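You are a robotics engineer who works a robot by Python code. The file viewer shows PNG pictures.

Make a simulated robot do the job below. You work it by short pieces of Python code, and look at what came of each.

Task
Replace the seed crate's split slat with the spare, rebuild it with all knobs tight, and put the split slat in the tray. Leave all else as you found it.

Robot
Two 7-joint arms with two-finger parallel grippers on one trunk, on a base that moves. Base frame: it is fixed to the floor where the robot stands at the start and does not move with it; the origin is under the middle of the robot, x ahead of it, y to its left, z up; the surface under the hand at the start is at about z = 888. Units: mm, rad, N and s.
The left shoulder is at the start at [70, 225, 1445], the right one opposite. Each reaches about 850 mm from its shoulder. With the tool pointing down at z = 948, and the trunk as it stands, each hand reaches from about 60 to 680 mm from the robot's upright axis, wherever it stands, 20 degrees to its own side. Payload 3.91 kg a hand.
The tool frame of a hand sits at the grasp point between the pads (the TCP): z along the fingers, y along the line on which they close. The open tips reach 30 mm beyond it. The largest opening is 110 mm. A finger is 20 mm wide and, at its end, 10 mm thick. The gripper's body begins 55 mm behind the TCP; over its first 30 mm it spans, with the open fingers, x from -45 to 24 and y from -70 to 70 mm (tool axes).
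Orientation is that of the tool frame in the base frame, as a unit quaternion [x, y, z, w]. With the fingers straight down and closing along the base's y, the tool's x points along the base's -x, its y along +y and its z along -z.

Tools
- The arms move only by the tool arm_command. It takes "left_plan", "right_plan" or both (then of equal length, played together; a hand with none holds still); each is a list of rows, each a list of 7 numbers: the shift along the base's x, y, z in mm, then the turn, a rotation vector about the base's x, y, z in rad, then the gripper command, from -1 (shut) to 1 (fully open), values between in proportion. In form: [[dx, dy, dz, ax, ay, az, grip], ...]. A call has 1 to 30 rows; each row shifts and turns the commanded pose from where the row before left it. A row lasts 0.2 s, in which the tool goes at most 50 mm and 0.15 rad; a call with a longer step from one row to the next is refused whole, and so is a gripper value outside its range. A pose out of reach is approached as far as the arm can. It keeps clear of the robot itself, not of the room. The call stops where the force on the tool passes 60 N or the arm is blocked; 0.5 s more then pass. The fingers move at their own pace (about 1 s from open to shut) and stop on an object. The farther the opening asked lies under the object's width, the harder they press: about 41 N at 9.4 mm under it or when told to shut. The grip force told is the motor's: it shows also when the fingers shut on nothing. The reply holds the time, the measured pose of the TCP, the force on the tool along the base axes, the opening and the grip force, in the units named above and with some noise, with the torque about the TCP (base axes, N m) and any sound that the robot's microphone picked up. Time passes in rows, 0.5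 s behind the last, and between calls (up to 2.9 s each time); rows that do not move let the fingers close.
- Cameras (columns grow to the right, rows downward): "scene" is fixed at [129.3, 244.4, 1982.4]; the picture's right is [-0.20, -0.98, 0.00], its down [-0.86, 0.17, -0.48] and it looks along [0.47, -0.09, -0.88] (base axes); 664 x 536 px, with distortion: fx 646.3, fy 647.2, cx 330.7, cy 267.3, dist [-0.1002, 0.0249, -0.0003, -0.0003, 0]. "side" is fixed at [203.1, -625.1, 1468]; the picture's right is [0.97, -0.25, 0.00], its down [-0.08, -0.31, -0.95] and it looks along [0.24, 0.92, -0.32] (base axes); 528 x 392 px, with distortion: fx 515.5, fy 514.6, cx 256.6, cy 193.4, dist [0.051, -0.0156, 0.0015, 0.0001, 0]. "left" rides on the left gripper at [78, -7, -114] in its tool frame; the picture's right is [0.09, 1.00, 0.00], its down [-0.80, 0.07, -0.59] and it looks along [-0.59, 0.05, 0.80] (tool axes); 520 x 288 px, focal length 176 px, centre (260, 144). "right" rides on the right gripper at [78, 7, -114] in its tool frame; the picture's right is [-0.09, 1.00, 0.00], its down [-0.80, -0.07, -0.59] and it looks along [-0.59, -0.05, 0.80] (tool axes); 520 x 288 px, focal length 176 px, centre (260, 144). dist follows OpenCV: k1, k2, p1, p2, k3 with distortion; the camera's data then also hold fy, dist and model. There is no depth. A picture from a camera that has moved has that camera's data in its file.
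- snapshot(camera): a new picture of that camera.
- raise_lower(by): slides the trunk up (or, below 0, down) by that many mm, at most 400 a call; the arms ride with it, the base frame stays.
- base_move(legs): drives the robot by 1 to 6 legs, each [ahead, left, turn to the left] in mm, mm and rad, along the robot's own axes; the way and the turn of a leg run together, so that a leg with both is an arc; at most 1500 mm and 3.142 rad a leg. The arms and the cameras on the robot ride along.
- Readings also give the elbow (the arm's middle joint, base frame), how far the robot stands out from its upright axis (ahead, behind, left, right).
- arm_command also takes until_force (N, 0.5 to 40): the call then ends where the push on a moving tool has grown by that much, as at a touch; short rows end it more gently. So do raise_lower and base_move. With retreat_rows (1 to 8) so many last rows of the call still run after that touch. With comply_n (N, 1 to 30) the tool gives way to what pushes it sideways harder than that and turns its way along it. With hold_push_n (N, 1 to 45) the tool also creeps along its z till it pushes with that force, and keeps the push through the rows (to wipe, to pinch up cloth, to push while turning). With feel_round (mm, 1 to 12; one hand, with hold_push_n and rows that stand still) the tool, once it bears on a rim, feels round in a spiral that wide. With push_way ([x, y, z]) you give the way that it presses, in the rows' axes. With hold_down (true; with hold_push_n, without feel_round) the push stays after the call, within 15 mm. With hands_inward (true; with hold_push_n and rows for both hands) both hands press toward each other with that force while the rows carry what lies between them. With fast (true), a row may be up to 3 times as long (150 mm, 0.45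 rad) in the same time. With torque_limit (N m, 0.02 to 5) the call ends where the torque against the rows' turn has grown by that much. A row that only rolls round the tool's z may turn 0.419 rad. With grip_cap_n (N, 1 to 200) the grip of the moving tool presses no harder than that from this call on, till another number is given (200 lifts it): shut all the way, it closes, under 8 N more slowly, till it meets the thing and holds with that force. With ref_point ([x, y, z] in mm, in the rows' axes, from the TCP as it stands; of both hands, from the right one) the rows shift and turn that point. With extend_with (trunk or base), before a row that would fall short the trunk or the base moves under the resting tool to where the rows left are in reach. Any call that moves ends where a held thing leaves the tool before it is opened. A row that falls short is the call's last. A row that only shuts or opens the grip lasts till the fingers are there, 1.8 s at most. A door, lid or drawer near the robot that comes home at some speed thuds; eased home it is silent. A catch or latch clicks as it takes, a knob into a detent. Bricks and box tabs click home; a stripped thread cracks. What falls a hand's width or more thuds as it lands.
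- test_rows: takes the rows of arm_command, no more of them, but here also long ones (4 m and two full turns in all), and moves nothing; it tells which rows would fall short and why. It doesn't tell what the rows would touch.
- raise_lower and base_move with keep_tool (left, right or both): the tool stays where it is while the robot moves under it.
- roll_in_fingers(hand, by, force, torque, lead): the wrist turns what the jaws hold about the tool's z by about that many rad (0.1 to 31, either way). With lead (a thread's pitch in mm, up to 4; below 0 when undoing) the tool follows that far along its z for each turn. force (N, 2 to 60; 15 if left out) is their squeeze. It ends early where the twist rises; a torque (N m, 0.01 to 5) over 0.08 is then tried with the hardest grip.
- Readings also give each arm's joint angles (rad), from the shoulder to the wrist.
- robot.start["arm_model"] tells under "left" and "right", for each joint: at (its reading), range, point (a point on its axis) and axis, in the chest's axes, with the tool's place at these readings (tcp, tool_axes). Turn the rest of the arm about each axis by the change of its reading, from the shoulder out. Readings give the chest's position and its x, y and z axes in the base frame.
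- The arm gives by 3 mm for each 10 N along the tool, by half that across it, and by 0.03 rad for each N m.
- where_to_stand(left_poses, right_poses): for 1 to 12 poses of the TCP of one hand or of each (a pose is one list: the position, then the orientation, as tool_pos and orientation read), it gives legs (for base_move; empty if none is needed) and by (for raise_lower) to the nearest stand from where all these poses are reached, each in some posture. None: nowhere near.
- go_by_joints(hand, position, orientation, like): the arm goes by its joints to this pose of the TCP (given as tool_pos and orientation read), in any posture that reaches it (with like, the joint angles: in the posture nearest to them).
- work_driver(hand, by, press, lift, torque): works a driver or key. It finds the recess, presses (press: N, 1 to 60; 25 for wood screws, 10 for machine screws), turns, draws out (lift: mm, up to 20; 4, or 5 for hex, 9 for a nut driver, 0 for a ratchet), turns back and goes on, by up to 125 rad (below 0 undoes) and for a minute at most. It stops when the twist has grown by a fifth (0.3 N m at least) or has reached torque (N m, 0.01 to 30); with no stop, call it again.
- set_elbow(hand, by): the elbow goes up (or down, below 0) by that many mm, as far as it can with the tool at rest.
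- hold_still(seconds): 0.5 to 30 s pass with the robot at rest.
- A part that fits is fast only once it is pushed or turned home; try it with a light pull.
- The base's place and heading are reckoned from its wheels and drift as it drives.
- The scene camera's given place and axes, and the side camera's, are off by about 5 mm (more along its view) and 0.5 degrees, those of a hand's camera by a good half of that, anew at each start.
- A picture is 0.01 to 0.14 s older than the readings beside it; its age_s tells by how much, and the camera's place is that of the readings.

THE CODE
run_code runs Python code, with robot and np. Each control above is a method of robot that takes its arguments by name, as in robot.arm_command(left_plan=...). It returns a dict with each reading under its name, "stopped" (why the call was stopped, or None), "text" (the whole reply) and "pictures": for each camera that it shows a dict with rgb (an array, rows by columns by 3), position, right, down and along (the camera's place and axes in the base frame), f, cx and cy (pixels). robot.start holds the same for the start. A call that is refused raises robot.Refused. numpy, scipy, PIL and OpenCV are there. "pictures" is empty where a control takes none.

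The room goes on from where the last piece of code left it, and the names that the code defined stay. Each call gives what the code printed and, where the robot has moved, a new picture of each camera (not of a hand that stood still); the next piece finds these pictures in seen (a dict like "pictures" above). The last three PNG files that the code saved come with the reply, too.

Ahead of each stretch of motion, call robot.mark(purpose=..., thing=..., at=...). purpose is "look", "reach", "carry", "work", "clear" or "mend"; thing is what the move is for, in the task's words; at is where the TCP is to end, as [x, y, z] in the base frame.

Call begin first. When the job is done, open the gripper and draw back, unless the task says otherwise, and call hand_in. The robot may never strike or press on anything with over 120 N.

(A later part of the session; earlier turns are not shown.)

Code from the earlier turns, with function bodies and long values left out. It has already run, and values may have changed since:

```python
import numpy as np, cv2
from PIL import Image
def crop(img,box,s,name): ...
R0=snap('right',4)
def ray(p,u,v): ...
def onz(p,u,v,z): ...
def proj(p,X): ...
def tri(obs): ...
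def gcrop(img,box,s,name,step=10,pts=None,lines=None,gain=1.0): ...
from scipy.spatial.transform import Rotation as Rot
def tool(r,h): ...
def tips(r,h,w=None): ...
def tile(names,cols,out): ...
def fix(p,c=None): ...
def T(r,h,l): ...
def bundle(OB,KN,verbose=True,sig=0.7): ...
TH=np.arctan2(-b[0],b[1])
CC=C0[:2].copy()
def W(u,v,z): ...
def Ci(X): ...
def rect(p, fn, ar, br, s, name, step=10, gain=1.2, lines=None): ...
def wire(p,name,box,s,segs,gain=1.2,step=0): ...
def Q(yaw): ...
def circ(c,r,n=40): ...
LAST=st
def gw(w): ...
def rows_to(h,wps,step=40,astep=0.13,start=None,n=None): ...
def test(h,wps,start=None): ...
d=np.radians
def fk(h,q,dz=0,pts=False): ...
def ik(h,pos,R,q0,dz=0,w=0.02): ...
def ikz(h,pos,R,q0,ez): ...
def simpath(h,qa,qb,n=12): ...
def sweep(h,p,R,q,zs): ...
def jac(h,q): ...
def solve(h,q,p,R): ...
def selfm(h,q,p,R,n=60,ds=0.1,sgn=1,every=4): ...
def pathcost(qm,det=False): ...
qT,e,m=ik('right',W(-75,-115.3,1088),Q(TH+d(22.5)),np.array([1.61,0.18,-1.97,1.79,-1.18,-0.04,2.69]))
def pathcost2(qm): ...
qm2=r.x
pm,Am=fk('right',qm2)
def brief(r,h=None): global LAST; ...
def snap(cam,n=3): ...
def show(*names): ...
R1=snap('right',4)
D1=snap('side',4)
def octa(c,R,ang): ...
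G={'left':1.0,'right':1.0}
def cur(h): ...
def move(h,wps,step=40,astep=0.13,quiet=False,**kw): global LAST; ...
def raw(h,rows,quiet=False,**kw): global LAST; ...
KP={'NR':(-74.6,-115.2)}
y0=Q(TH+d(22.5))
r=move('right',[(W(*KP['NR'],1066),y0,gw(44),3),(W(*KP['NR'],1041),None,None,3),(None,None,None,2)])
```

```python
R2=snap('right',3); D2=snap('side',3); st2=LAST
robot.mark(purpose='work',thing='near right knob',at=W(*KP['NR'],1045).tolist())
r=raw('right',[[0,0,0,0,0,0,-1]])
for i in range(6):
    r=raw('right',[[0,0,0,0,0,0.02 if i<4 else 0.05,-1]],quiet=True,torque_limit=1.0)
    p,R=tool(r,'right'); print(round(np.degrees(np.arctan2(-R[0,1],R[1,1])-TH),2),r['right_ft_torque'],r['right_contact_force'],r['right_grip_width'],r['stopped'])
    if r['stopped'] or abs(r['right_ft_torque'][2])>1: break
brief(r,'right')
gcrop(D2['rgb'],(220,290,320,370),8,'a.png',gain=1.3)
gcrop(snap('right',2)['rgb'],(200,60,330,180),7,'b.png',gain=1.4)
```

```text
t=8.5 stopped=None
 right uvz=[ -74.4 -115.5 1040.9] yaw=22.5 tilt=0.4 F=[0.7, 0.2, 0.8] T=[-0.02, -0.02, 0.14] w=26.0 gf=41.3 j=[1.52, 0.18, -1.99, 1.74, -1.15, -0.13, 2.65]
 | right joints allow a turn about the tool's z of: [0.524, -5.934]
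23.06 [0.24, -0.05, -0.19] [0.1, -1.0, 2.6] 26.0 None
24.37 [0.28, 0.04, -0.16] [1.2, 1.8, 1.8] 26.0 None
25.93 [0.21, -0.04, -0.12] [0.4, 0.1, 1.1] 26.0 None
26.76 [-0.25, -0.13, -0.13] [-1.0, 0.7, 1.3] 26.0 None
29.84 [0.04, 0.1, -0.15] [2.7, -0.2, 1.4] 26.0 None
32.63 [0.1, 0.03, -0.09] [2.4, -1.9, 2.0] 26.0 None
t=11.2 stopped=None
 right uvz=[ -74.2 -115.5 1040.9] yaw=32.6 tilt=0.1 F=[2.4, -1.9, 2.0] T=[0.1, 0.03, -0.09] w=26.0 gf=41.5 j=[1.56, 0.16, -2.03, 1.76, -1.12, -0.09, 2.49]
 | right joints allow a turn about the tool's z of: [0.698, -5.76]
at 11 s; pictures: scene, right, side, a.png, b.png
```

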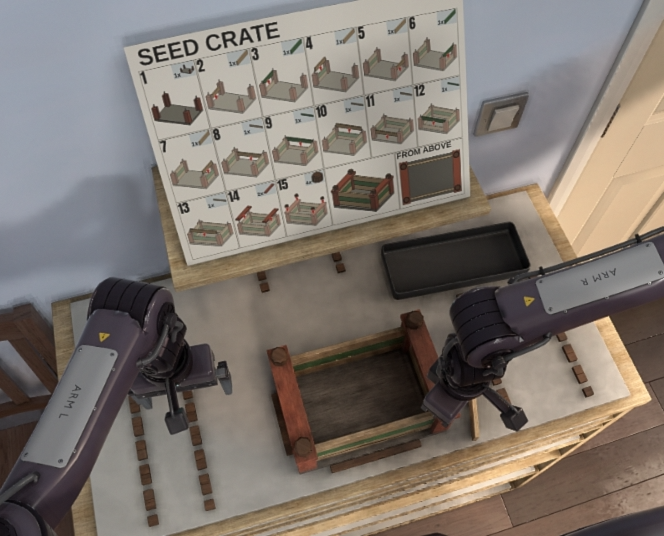

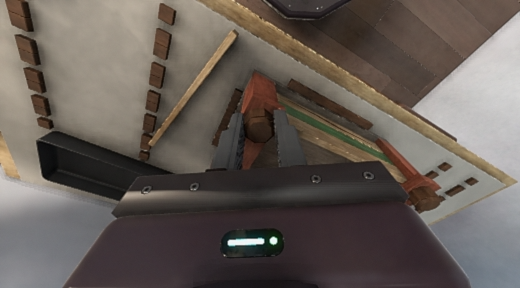

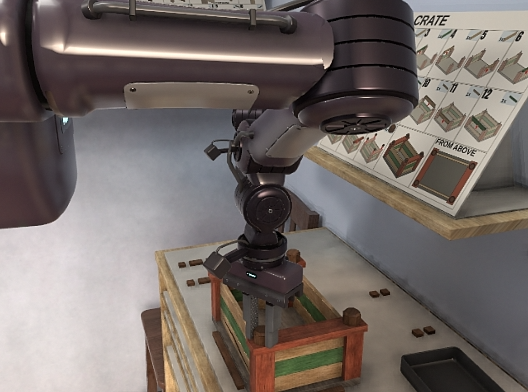

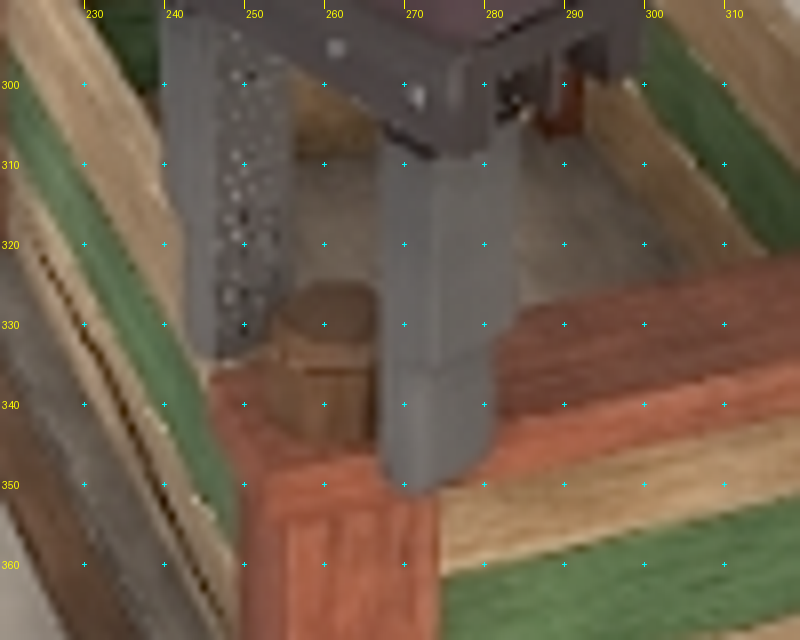

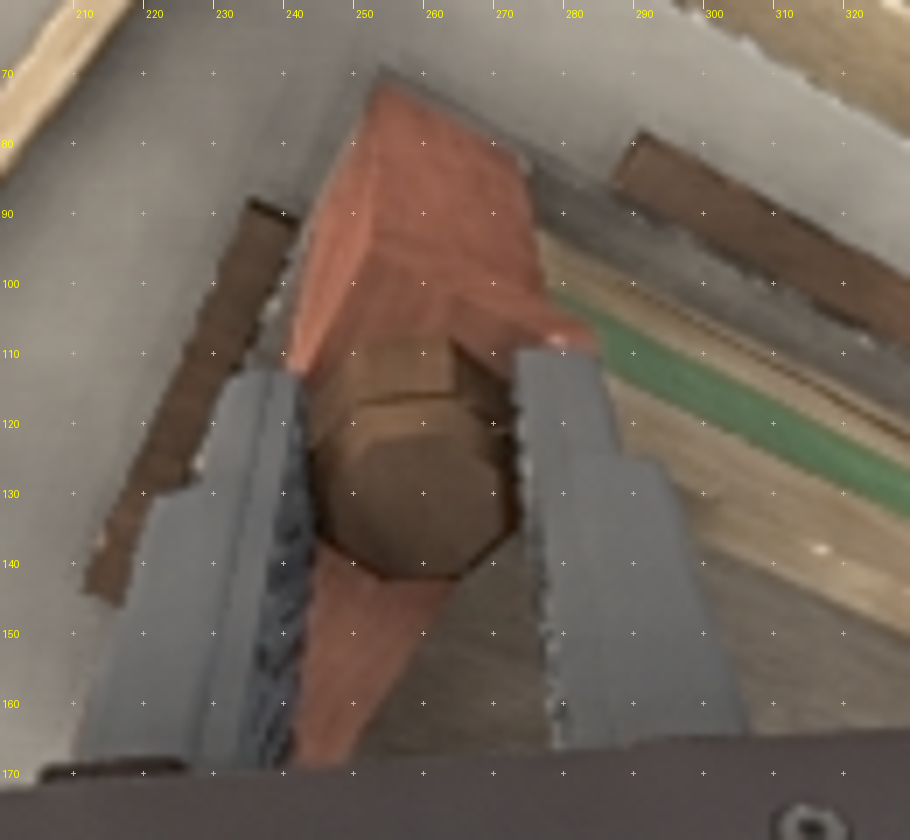

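```python
a=d(292.5-32.6)
rows=[[0,0,2.5*a/2/np.pi/12,0,0,a/12,-1]]*12+[[0,0,0,0,0,0,-1]]*3
print(robot.test_rows(right_plan=rows)['text'])
r=raw('right',rows,torque_limit=0.6)
gcrop(snap('side',3)['rgb'],(220,290,320,370),8,'a.png',gain=1.3)
```

```text
every row is in reach
t=14.5 stopped=None
 right uvz=[ -74.8 -114.7 1041.4] yaw=-66.8 tilt=0.2 F=[-0.9, 2.6, 0.3] T=[0.06, -0.09, 0.03] w=26.0 gf=41.1 j=[1.82, -0.0, -2.31, 1.81, -0.8, 0.08, -1.88]
 | right joints allow a turn about the tool's z of: [5.061, -1.222]
at 15 s; pictures: scene, right, side, a.png
```

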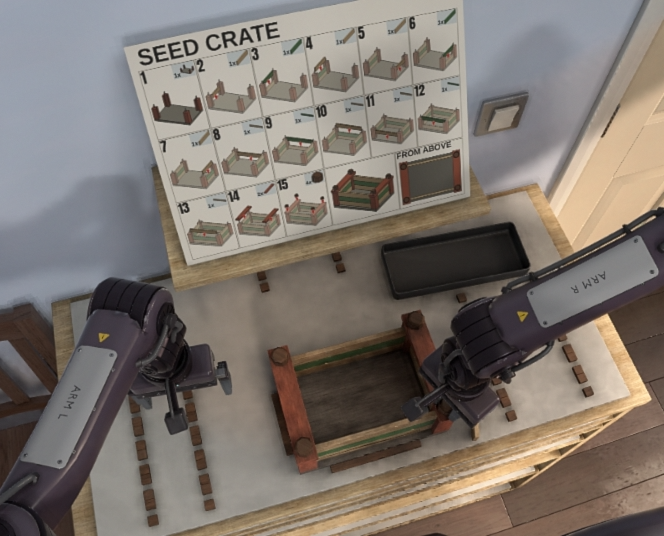

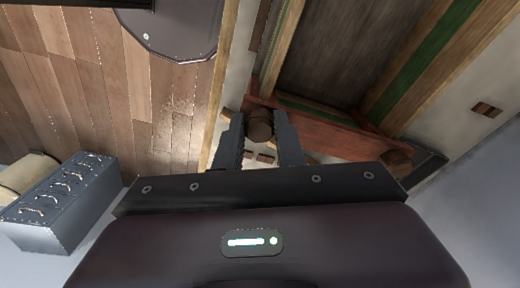

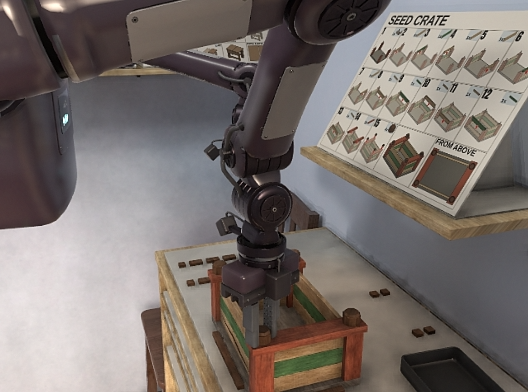

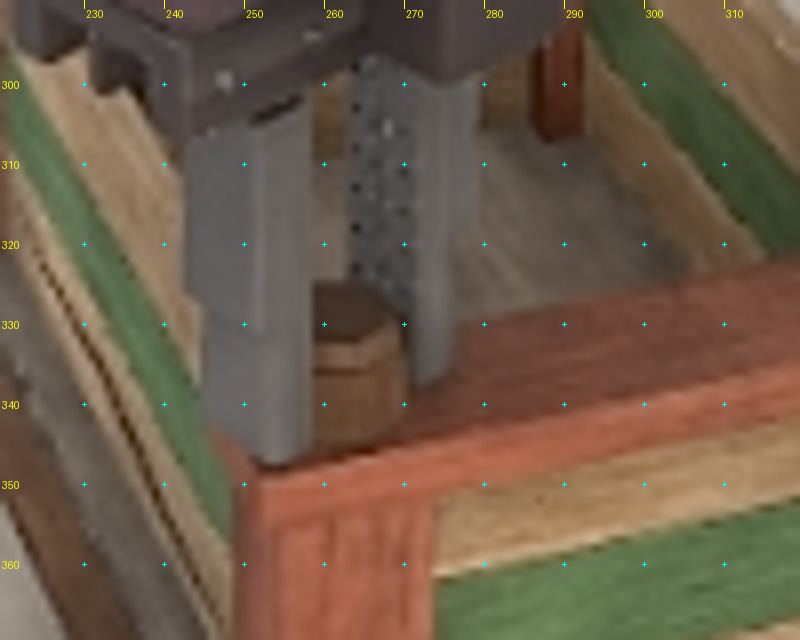

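```python
R3=snap('right',3); st3=LAST
r=robot.roll_in_fingers(hand='right',by=-12.6,force=20,lead=-1.25); brief(r,'right')
```

```text
t=69.3 stopped=None
 right uvz=[ -75.1 -115.8 1043.8] yaw=-65.3 tilt=0.6 F=[0.4, -0.8, 0.0] T=[-0.05, -0.03, 0.01] w=41.0 gf=0.1 j=[1.58, 0.16, -2.04, 1.77, -1.11, -0.09, -2.06]
 | fingers rolled: -12.601 strokes: 5
at 69 s; pictures: scene, right, side
```

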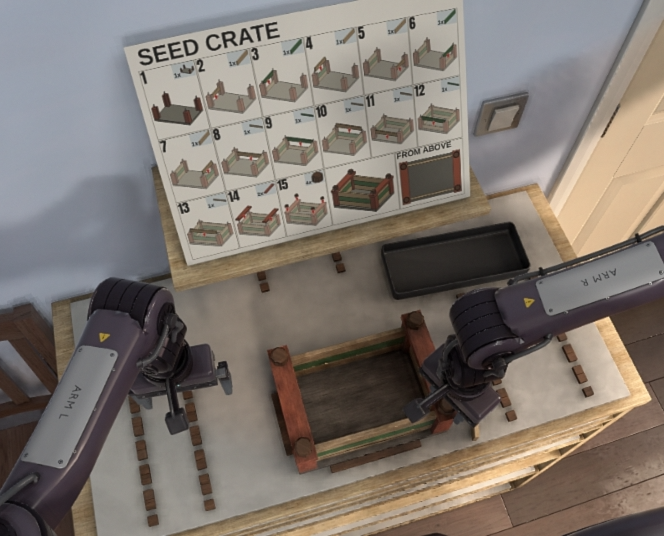

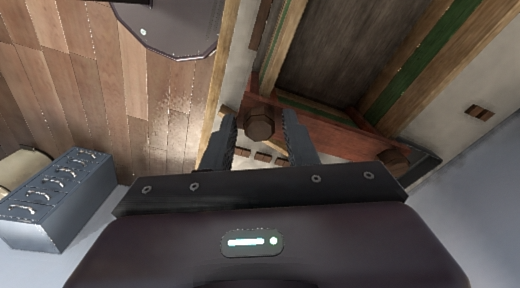

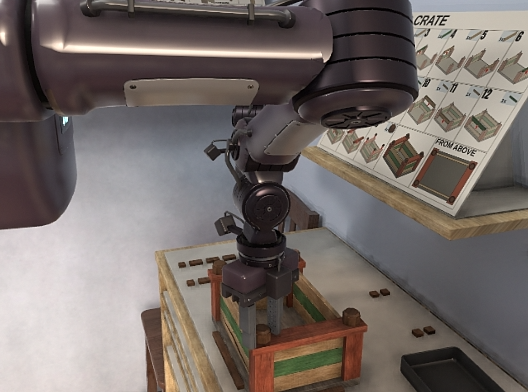

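```python
D4=snap('side',5); R4=snap('right',3)
kn=W(-74.7,-115.3,0)
for i,p in enumerate((D1,D4)):
    rect(fix(p),lambda a,b:W(-74.7+a,-115.3-13,b),(-25,25),(1045,995),12,'c%d.png'%i,step=5,gain=1.5);
tile(['c0.png','c1.png'],2,'a.png')
gcrop(R3['rgb'],(220,80,310,160),8,'c0.png',gain=1.8);gcrop(R4['rgb'],(220,80,310,160),8,'c1.png',gain=1.8)
tile(['c0.png','c1.png'],2,'b.png'); show('a.png','b.png')
```

```text
at 69 s; pictures: c1.png, a.png, b.png
```

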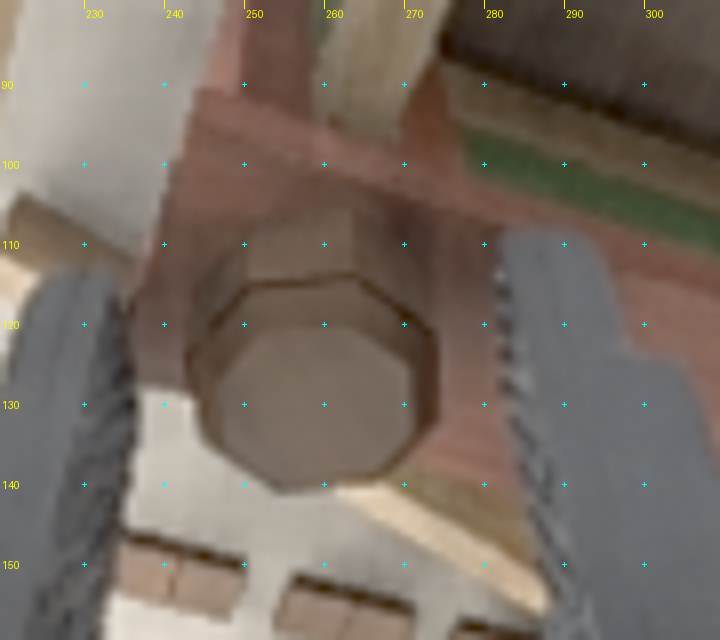

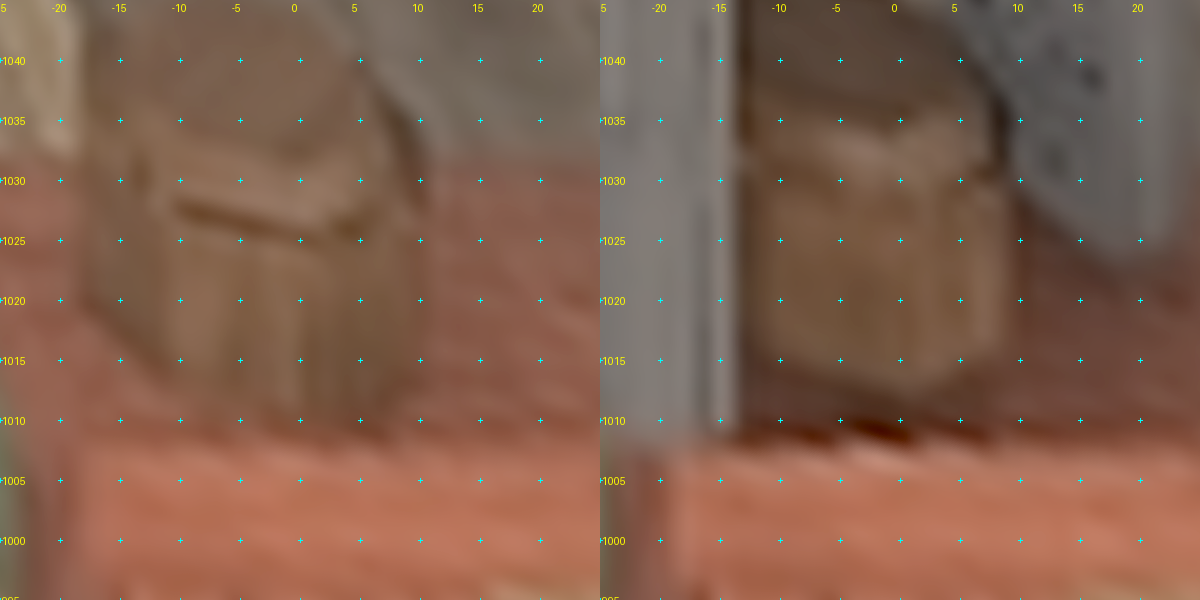

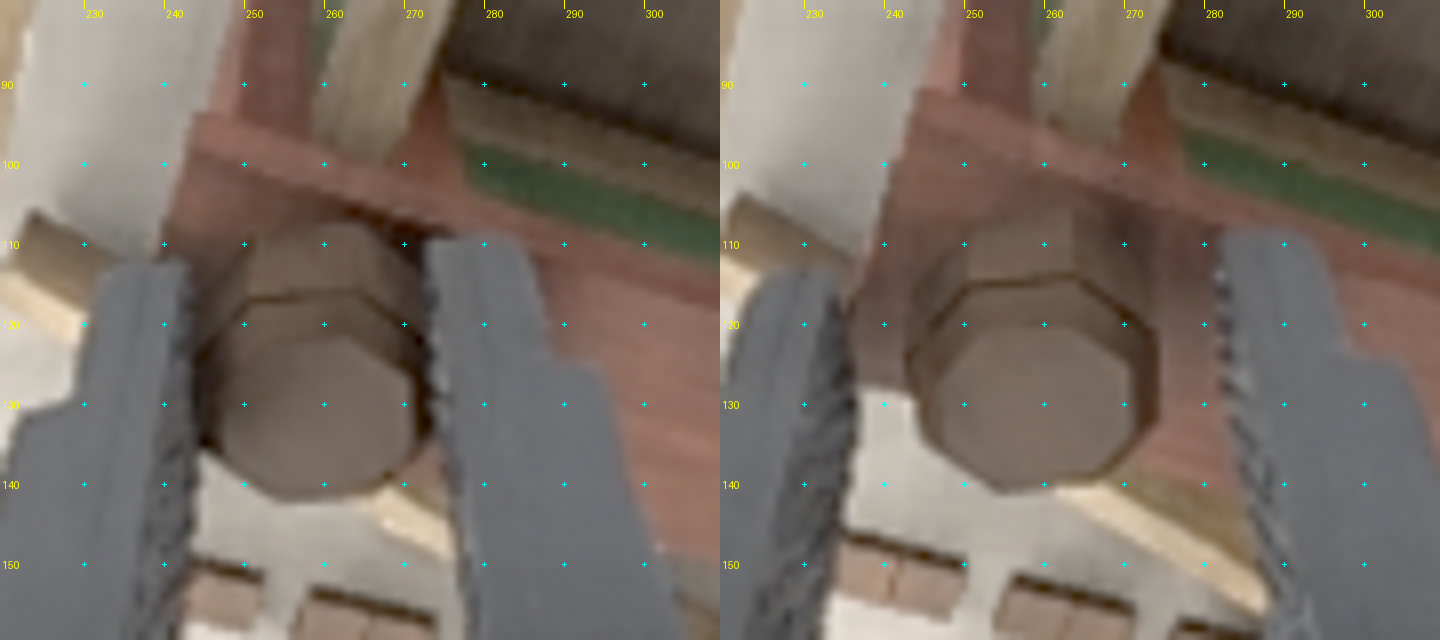

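```python
G['right']=gw(41)
r=robot.roll_in_fingers(hand='right',by=-25.1,force=20,lead=-1.0); brief(r,'right')
```

```text
t=86.0 stopped=it has come off its thread and is still held
 right uvz=[ -75.4 -113.  1049.4] yaw=-15.5 tilt=0.5 F=[-0.1, 0.2, -0.2] T=[0.02, 0.02, 0.0] w=26.3 gf=18.5 j=[1.65, 0.13, -2.09, 1.79, -1.05, -0.04, -2.89]
 | fingers rolled: -4.014 strokes: 2 stopped: it has come off its thread and is still held
at 86 s; pictures: scene, right, side
```

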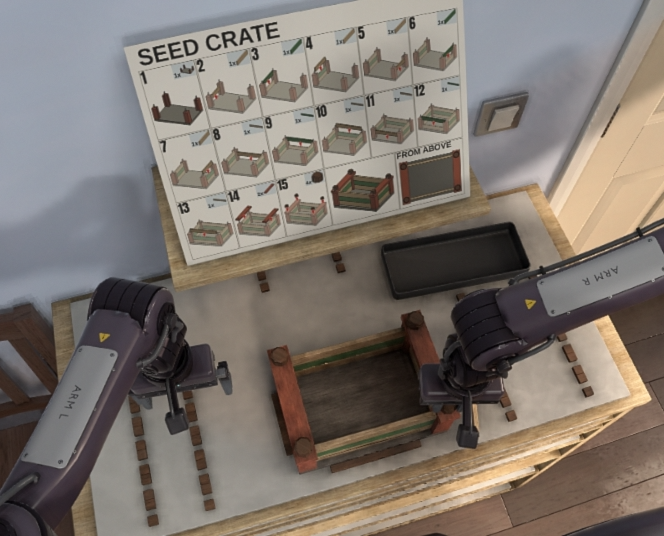

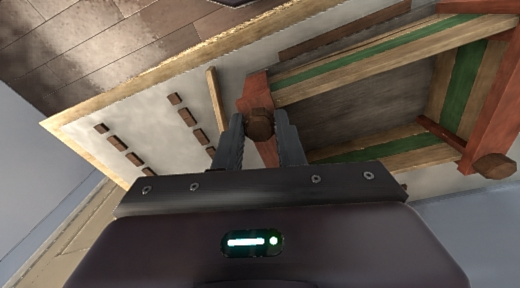

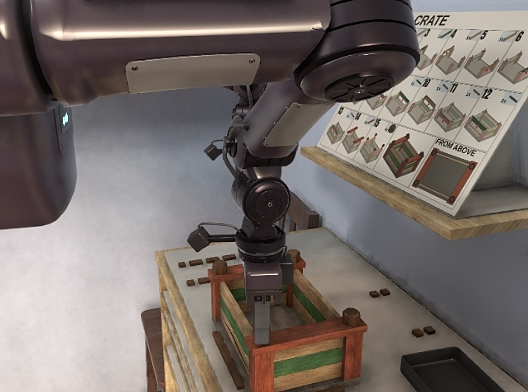

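```python
def pose(h,r=None):
    r=LAST if r is None else r
    p,R=tool(r,h); return Ci(p),np.degrees(np.arctan2(-R[0,1],R[1,1])-TH)
def smooth(P,n,rad=25):
    """polyline with rounded corners, resampled to n points (excl. start), eased at ends"""
    P=[np.array(p,float) for p in P]; pts=[P[0]]
    for i in range(1,len(P)-1):
        a=P[i-1]-P[i]; b=P[i+1]-P[i]; la,lb=np.linalg.norm(a),np.linalg.norm(b)
        rr=rad[i-1] if hasattr(rad,'__len__') else rad
        A=P[i]+a/la*min(rr,la*0.5); B=P[i]+b/lb*min(rr,lb*0.5)
        for t in np.linspace(0,1,9): pts.append((1-t)**2*A+2*t*(1-t)*P[i]+t*t*B)
    pts.append(P[-1]); pts=np.array(pts); s=np.r_[0,np.cumsum(np.linalg.norm(np.diff(pts,axis=0),axis=1))]
    t=np.arange(1,n+1)/n; e=0.5*t+0.5*(3*t*t-2*t**3)
    return np.stack([np.interp(e*s[-1],s,pts[:,k]) for k in range(3)],1)
def plan(h,uvz,n,dyaw=0,yr=(0,1),grip=None,gat=0.0,rad=25,level=True,start=None):
    """rows along a rounded path through crate-frame points; dyaw in degrees spread over the fraction yr of the rows"""
    p,R,g=cur(h) if start is None else start
    X=smooth([p]+[W(*q) for q in uvz],n,rad); dX=np.diff(np.vstack([p,X]),axis=0)
    i0,i1=int(round(yr[0]*n)),int(round(yr[1]*n)); rows=[]
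    z=R.as_matrix()[:,2]; tv=np.cross(z,[0,0,-1]) if level else np.zeros(3)
    for i in range(n):
        rv=np.zeros(3)
        if i0<=i<i1: rv[2]=d(dyaw)/(i1-i0)
        if i==0: rv=rv+tv
        rows.append([*dX[i],*rv,(g if (grip is None or i<gat*n) else grip)])
    return [[float(x) for x in q] for q in rows]
def dy(h,target,approx):
    """yaw change (deg) that ends at target, nearest to approx"""
    y=pose(h)[1]; k=np.round((approx-(target-y))/360); return target-y+360*k
def still(h,n=2,g=None): return [[0,0,0,0,0,0,G[h] if g is None else g]]*n
def both(rl,rr,quiet=False,**kw):
    n=max(len(rl),len(rr))
    rl=list(rl)+[[0,0,0,0,0,0,rl[-1][6]]]*(n-len(rl)); rr=list(rr)+[[0,0,0,0,0,0,rr[-1][6]]]*(n-len(rr))
    f=lambda rows:[[float(x) for x in q] for q in rows]
    r=robot.arm_command(left_plan=f(rl),right_plan=f(rr),**kw); G['left']=rl[-1][6]; G['right']=rr[-1][6]
    global LAST; LAST=r
    if not quiet: brief(r)
    return r
G['right']=-1
R5=snap('right',3); st5=LAST
u,v,z=pose('right')[0]
robot.mark(purpose='carry',thing='near right knob',at=W(-50,-288,931).tolist())
rows=plan('right',[(u,v,1070),(-50,-288,1060),(-50,-288,944)],17,dy('right',90,-254),yr=(2/17,15/17),rad=[15,60])
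print(robot.test_rows(right_plan=rows)['text'])
r=raw('right',rows)
```

```text
every row is in reach
Traceback (most recent call last):
  File "code31", line 46, in <module>
    r=raw('right',rows)
  File "code25", line 14, in raw
    r=robot.arm_command(**{h+'_plan':rows},**kw); G[h]=rows[-1][6]
Refused: row 3 steps farther than a row can; nothing moved
at 86 s; pictures: scene, side
```

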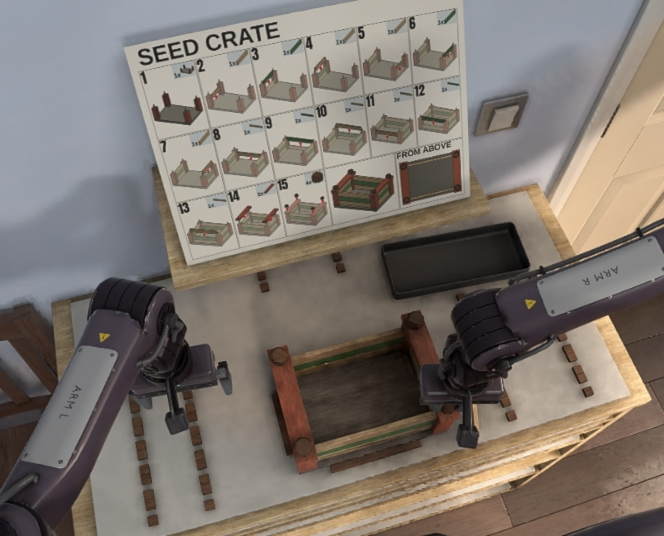

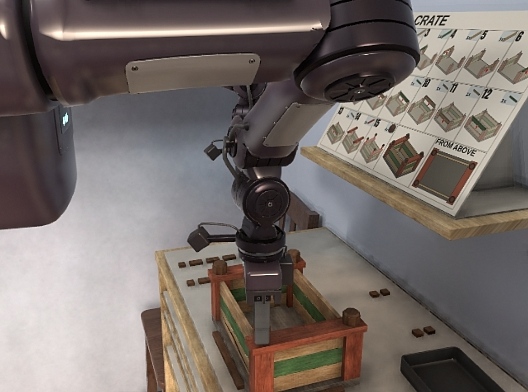

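```python
SPOT={'NR':(-55,-295),'FR':(55,-295),'railR':(0,-350)}
robot.mark(purpose='carry',thing='near right knob',at=W(*SPOT['NR'],931).tolist())
rows=plan('right',[(u,v,1072),(*SPOT['NR'],1062),(*SPOT['NR'],944)],22,dy('right',180,-165),yr=(2/22,1),rad=[15,60])
print(robot.test_rows(right_plan=rows)['text'])
r=raw('right',rows)
r=raw('right',[[0,0,-2,0,0,0,-1]]*13,until_force=3)
```

```text
every row is in reach
t=90.8 stopped=None
 right uvz=[ -54.2 -296.3  944.7] yaw=-180.0 tilt=0.2 F=[-0.2, 0.4, -0.4] T=[-0.03, -0.02, 0.0] w=25.9 gf=39.4 j=[1.24, 0.68, -1.93, 1.66, -1.03, -0.3, -0.71]
 | right joints allow a turn about the tool's z of: [4.014, -2.618]
t=93.0 stopped=stopped in row 9 (right hand): the force on the tool changed by as much as was asked; the commanded pose now lies on the row's line, as far along as the tool got
 right uvz=[ -55.6 -298.1  930.6] yaw=-179.9 tilt=0.5 F=[-0.1, 0.8, 0.2] T=[0.03, 0.04, -0.05] w=25.9 gf=40.3 j=[1.22, 0.67, -1.94, 1.62, -1.0, -0.31, -0.74]
 | right joints allow a turn about the tool's z of: [4.014, -2.443] stopped in row 9 (right hand): the force on the tool changed by as much as was asked; the commanded pose now lies on the row's line, as far along as the tool got
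at 93 s; pictures: scene, right, side
```

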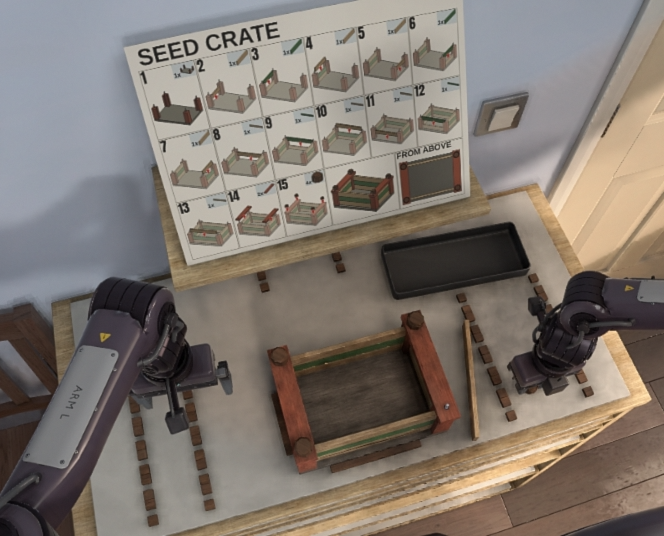

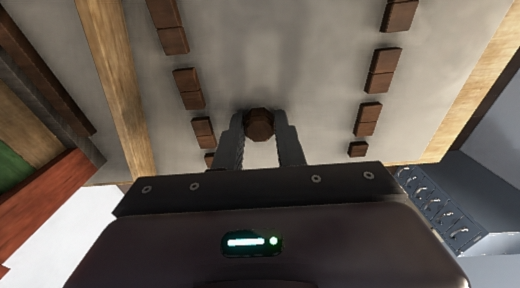

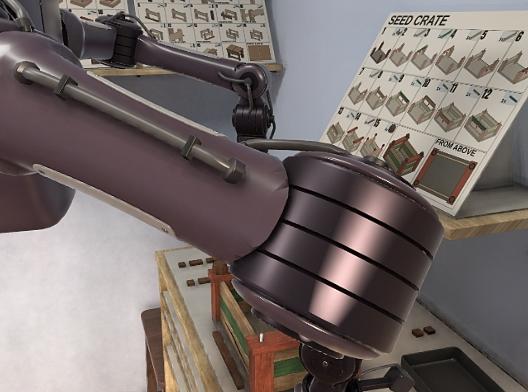

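```python
PUT={'NR':pose('right')}
S6=snap('scene',6); D6=snap('side',4); R6=snap('right',3); st6=LAST
def handpts(w):
    P=[]
    for s in(1,-1):
        for x in(-10,10):
            for z,t in((30,10),(15,10),(8,16),(-20,16),(-50,18)):
                P+= [(x,s*w/2,z),(x,s*(w/2+t),z)]
    for x in(-45,-10,24):
        for y in np.linspace(-70,70,7):
            for z in(-55,-100): P.append((x,y,z))
    for a in np.linspace(0,2*np.pi,12,endpoint=False):
        for rr,z in((40,-110),(40,-140),(52,-160),(52,-175),(52,-190),(52,-205),(52,-225),(45,-265),(45,-300)): P.append((rr*np.cos(a),rr*np.sin(a),z))
    for y in(-22,0,22):
        for x,z in((82,-103),(100,-125),(82,-145),(62,-120),(50,-145)): P.append((x,y,z))
    return np.array(P,float)
BOX={'shelf':((139,400),(-237,234),(1192,1213)),'card':((163,400),(-210,212),(1212,1290)),
 'wallN':((-79,-71),(-100,100),(898,998)),'wallF':((71,79),(-100,100),(898,998)),
 'railR':((-95,95),(-132,-98),(998,1008.5)),'railL':((-95,95),(98,132),(998,1008.5)),
 'wallR':((-60,60),(-119,-111),(898,998)),'wallL':((-60,60),(111,119),(898,998)),
 'spare1':((-122,-20),(-198,-162),(898,926)),'spare2':((-20,95),(-230,-190),(898,926))}
for n,(a,b) in dict(NR=(-75,-115),FR=(75,-115),NL=(-75,115),FL=(75,115)).items():
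    BOX['post'+n]=((a-15,a+15),(b-15,b+15),(898,998)); BOX['knob'+n]=((a-13,a+13),(b-13,b+13),(1008,1028))
BOX['knobNR']=((-78,-72),(-118,-112),(1008,1018))
def clear(h,rows,extra=None,start=None,show_n=4):
    p,R,g=cur(h) if start is None else start; best={}
    c,s=np.cos(TH),np.sin(TH); M=np.array([[c,s,0],[-s,c,0],[0,0,1]]); o=np.array([*CC,0])
    for i,q in enumerate(rows):
        for f in(0.5,0.5):
            p=p+np.array(q[:3])*f; R=Rot.from_rotvec(np.array(q[3:6])*f)*R
            P=handpts(max((q[6]+1)*55,8))
            if extra is not None: P=np.vstack([P,extra])
            X=(p+R.apply(P)-o)@M.T
            for n,B in BOX.items():
                B=np.array(B,float); dd=np.linalg.norm(np.maximum(0,np.maximum(B[:,0]-X,X-B[:,1])),axis=1).min()
                if n not in best or dd<best[n][0]: best[n]=(round(float(dd),1),i)
    print(h,'clearance',sorted(best.items(),key=lambda t:t[1][0])[:show_n])
rect(fix(S6),lambda a,b:W(b,a,926),(-100,-300),(140,-140),4.5,'a.png',gain=1.3);
rect(fix(D6),lambda a,b:W(-75+a,-115,b),(-25,25),(1040,990),12,'c0.png',step=5,gain=1.5);
rect(fix(S6),lambda a,b:W(b,a,1008.5),(-90,-140),(-50,-100),12,'c1.png',step=5,gain=1.5);
tile(['c0.png','c1.png'],2,'b.png')
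gcrop(R6['rgb'],(60,0,400,190),4,'c.png',gain=1.3,step=20); show('a.png','b.png','c.png')
```

```text
at 93 s; pictures: a.png, b.png, c.png
```

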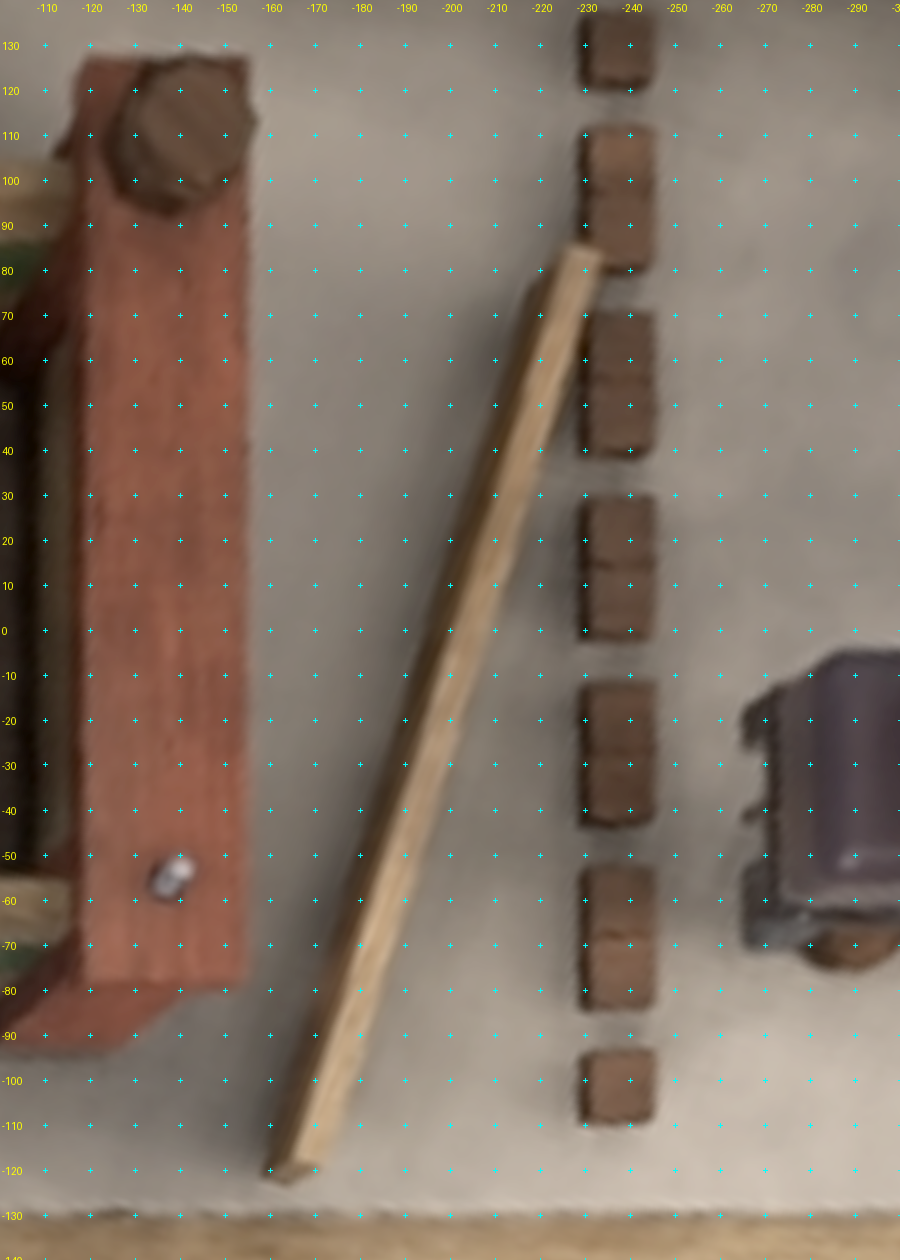

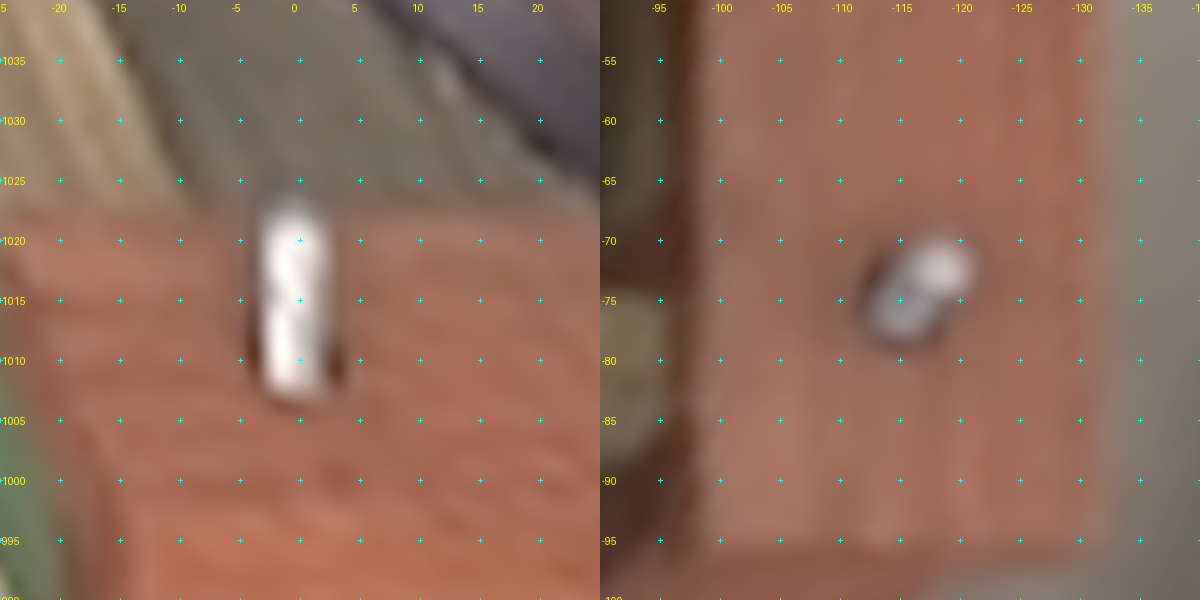

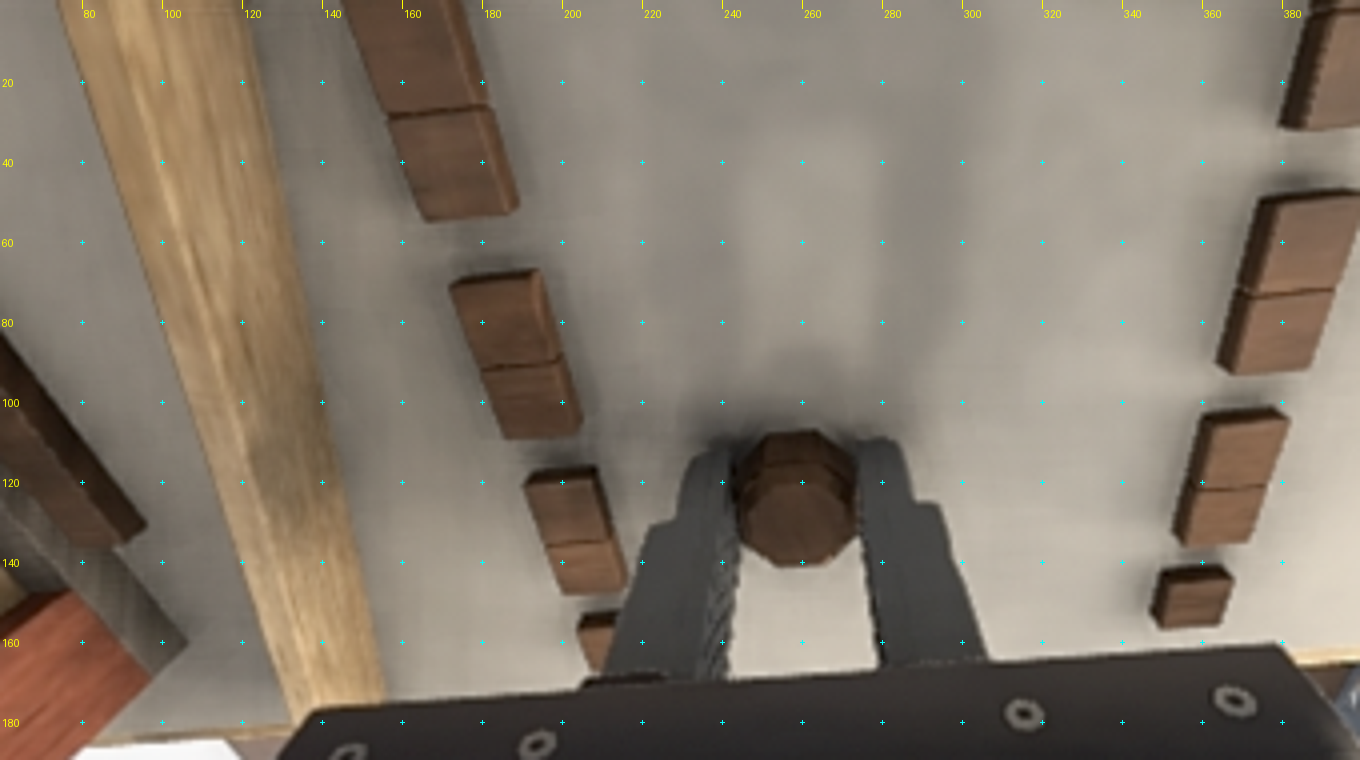

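```python
BOX['knobNR']=((-78,-72),(-118,-112),(1008,1022))
KP.update(FR=(75,-115),FL=(75,115),NL=(-75,115))
robot.mark(purpose='clear',thing='near right knob',at=W(*PUT['NR'][0][:2],980).tolist())
r=raw('right',still('right',1,gw(42)))
u,v,z=pose('right')[0]
rr=plan('right',[(u,v,1075),(20,-200,1078),(*KP['FR'],1075),(*KP['FR'],1066)],22,dy('right',22.5,-157),yr=(1/22,20/22),rad=[70,40,8])
rl=plan('left',[(*KP['FL'],1076),(*KP['FL'],1066)],12,dy('left',-67.5,-63),grip=gw(42),rad=8)
rl=still('left',10)+rl
clear('right',rr); clear('left',rl)
print(robot.test_rows(left_plan=rl,right_plan=rr)['text'])
```

```text
t=93.8 stopped=None
 right uvz=[ -55.7 -298.1  930.1] yaw=-179.9 tilt=0.5 F=[-0.3, -0.7, -0.4] T=[-0.01, -0.01, -0.01] w=41.9 gf=0.1 j=[1.22, 0.66, -1.94, 1.62, -1.0, -0.31, -0.74]
 | right joints allow a turn about the tool's z of: [4.014, -2.443]
right clearance [('knobFR', (9.4, 21)), ('shelf', (16.6, 18)), ('railR', (27.5, 21)), ('card', (36.4, 21))]
left clearance [('knobFL', (9.4, 21)), ('shelf', (14.1, 16)), ('railL', (27.5, 21)), ('card', (36.3, 20))]
every row is in reach
at 94 s; pictures: scene, right, side
```

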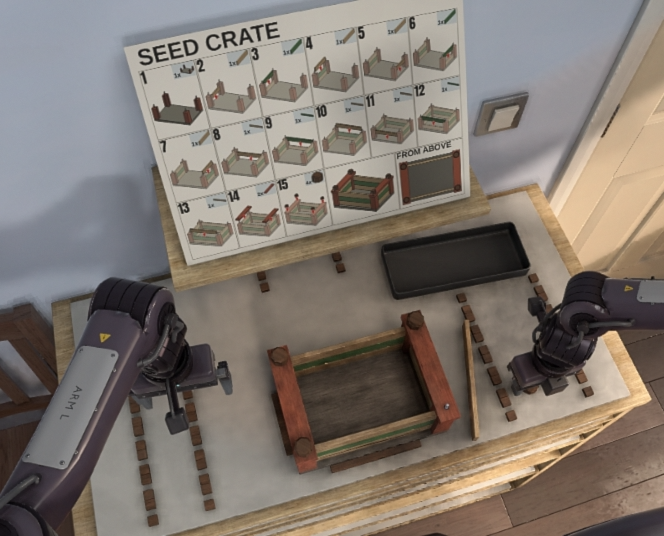

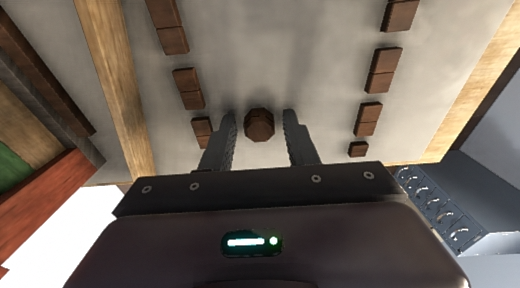

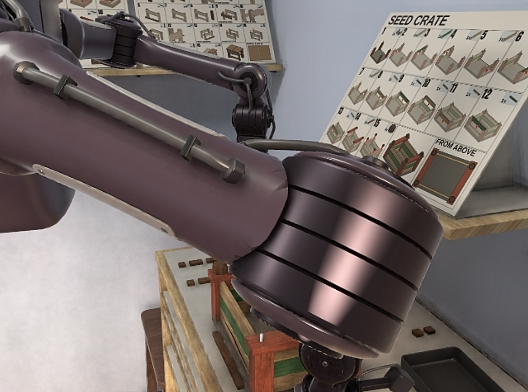

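```python
PUT['NR']=pose('right')
robot.mark(purpose='reach',thing='far knobs',at=W(*KP['FR'],1041).tolist())
r=both(rl+still('left',1,gw(42)),rr+still('right',1))
R7=snap('right',3); L7=snap('left',3); st7=LAST
rect(fix(R7),lambda a,b:W(b,a,1025),(-90,-140),(100,50),12,'c1.png',step=5,gain=1.6,lines=[octa((-115,75),14,0)]);
rect(fix(L7),lambda a,b:W(b,a,1025),(140,90),(100,50),12,'c2.png',step=5,gain=1.6,lines=[octa((115,75),14,0)]);
tile(['c2.png','c1.png'],2,'c.png')
```

```text
t=99.2 stopped=None
 left uvz=[  74.6  114.6 1067.4] yaw=-67.6 tilt=0.3 F=[-0.3, -0.1, -0.5] T=[0.04, 0.01, 0.0] w=42.2 gf=0.1 j=[1.52, 0.79, -1.83, 1.57, -1.26, -0.04, 1.25]
 right uvz=[  76.1 -114.3 1067.6] yaw=22.1 tilt=0.6 F=[0.2, -0.1, 0.1] T=[0.03, 0.02, -0.02] w=41.9 gf=0.1 j=[1.56, 0.01, -1.94, 1.13, -1.23, 0.14, 2.25]
 | left joints allow a turn about the tool's z of: [4.538, -1.745] right joints allow a turn about the tool's z of: [0.873, -5.585]
at 99 s; pictures: scene, right, left, side, c1.png, c2.png, c.png
```

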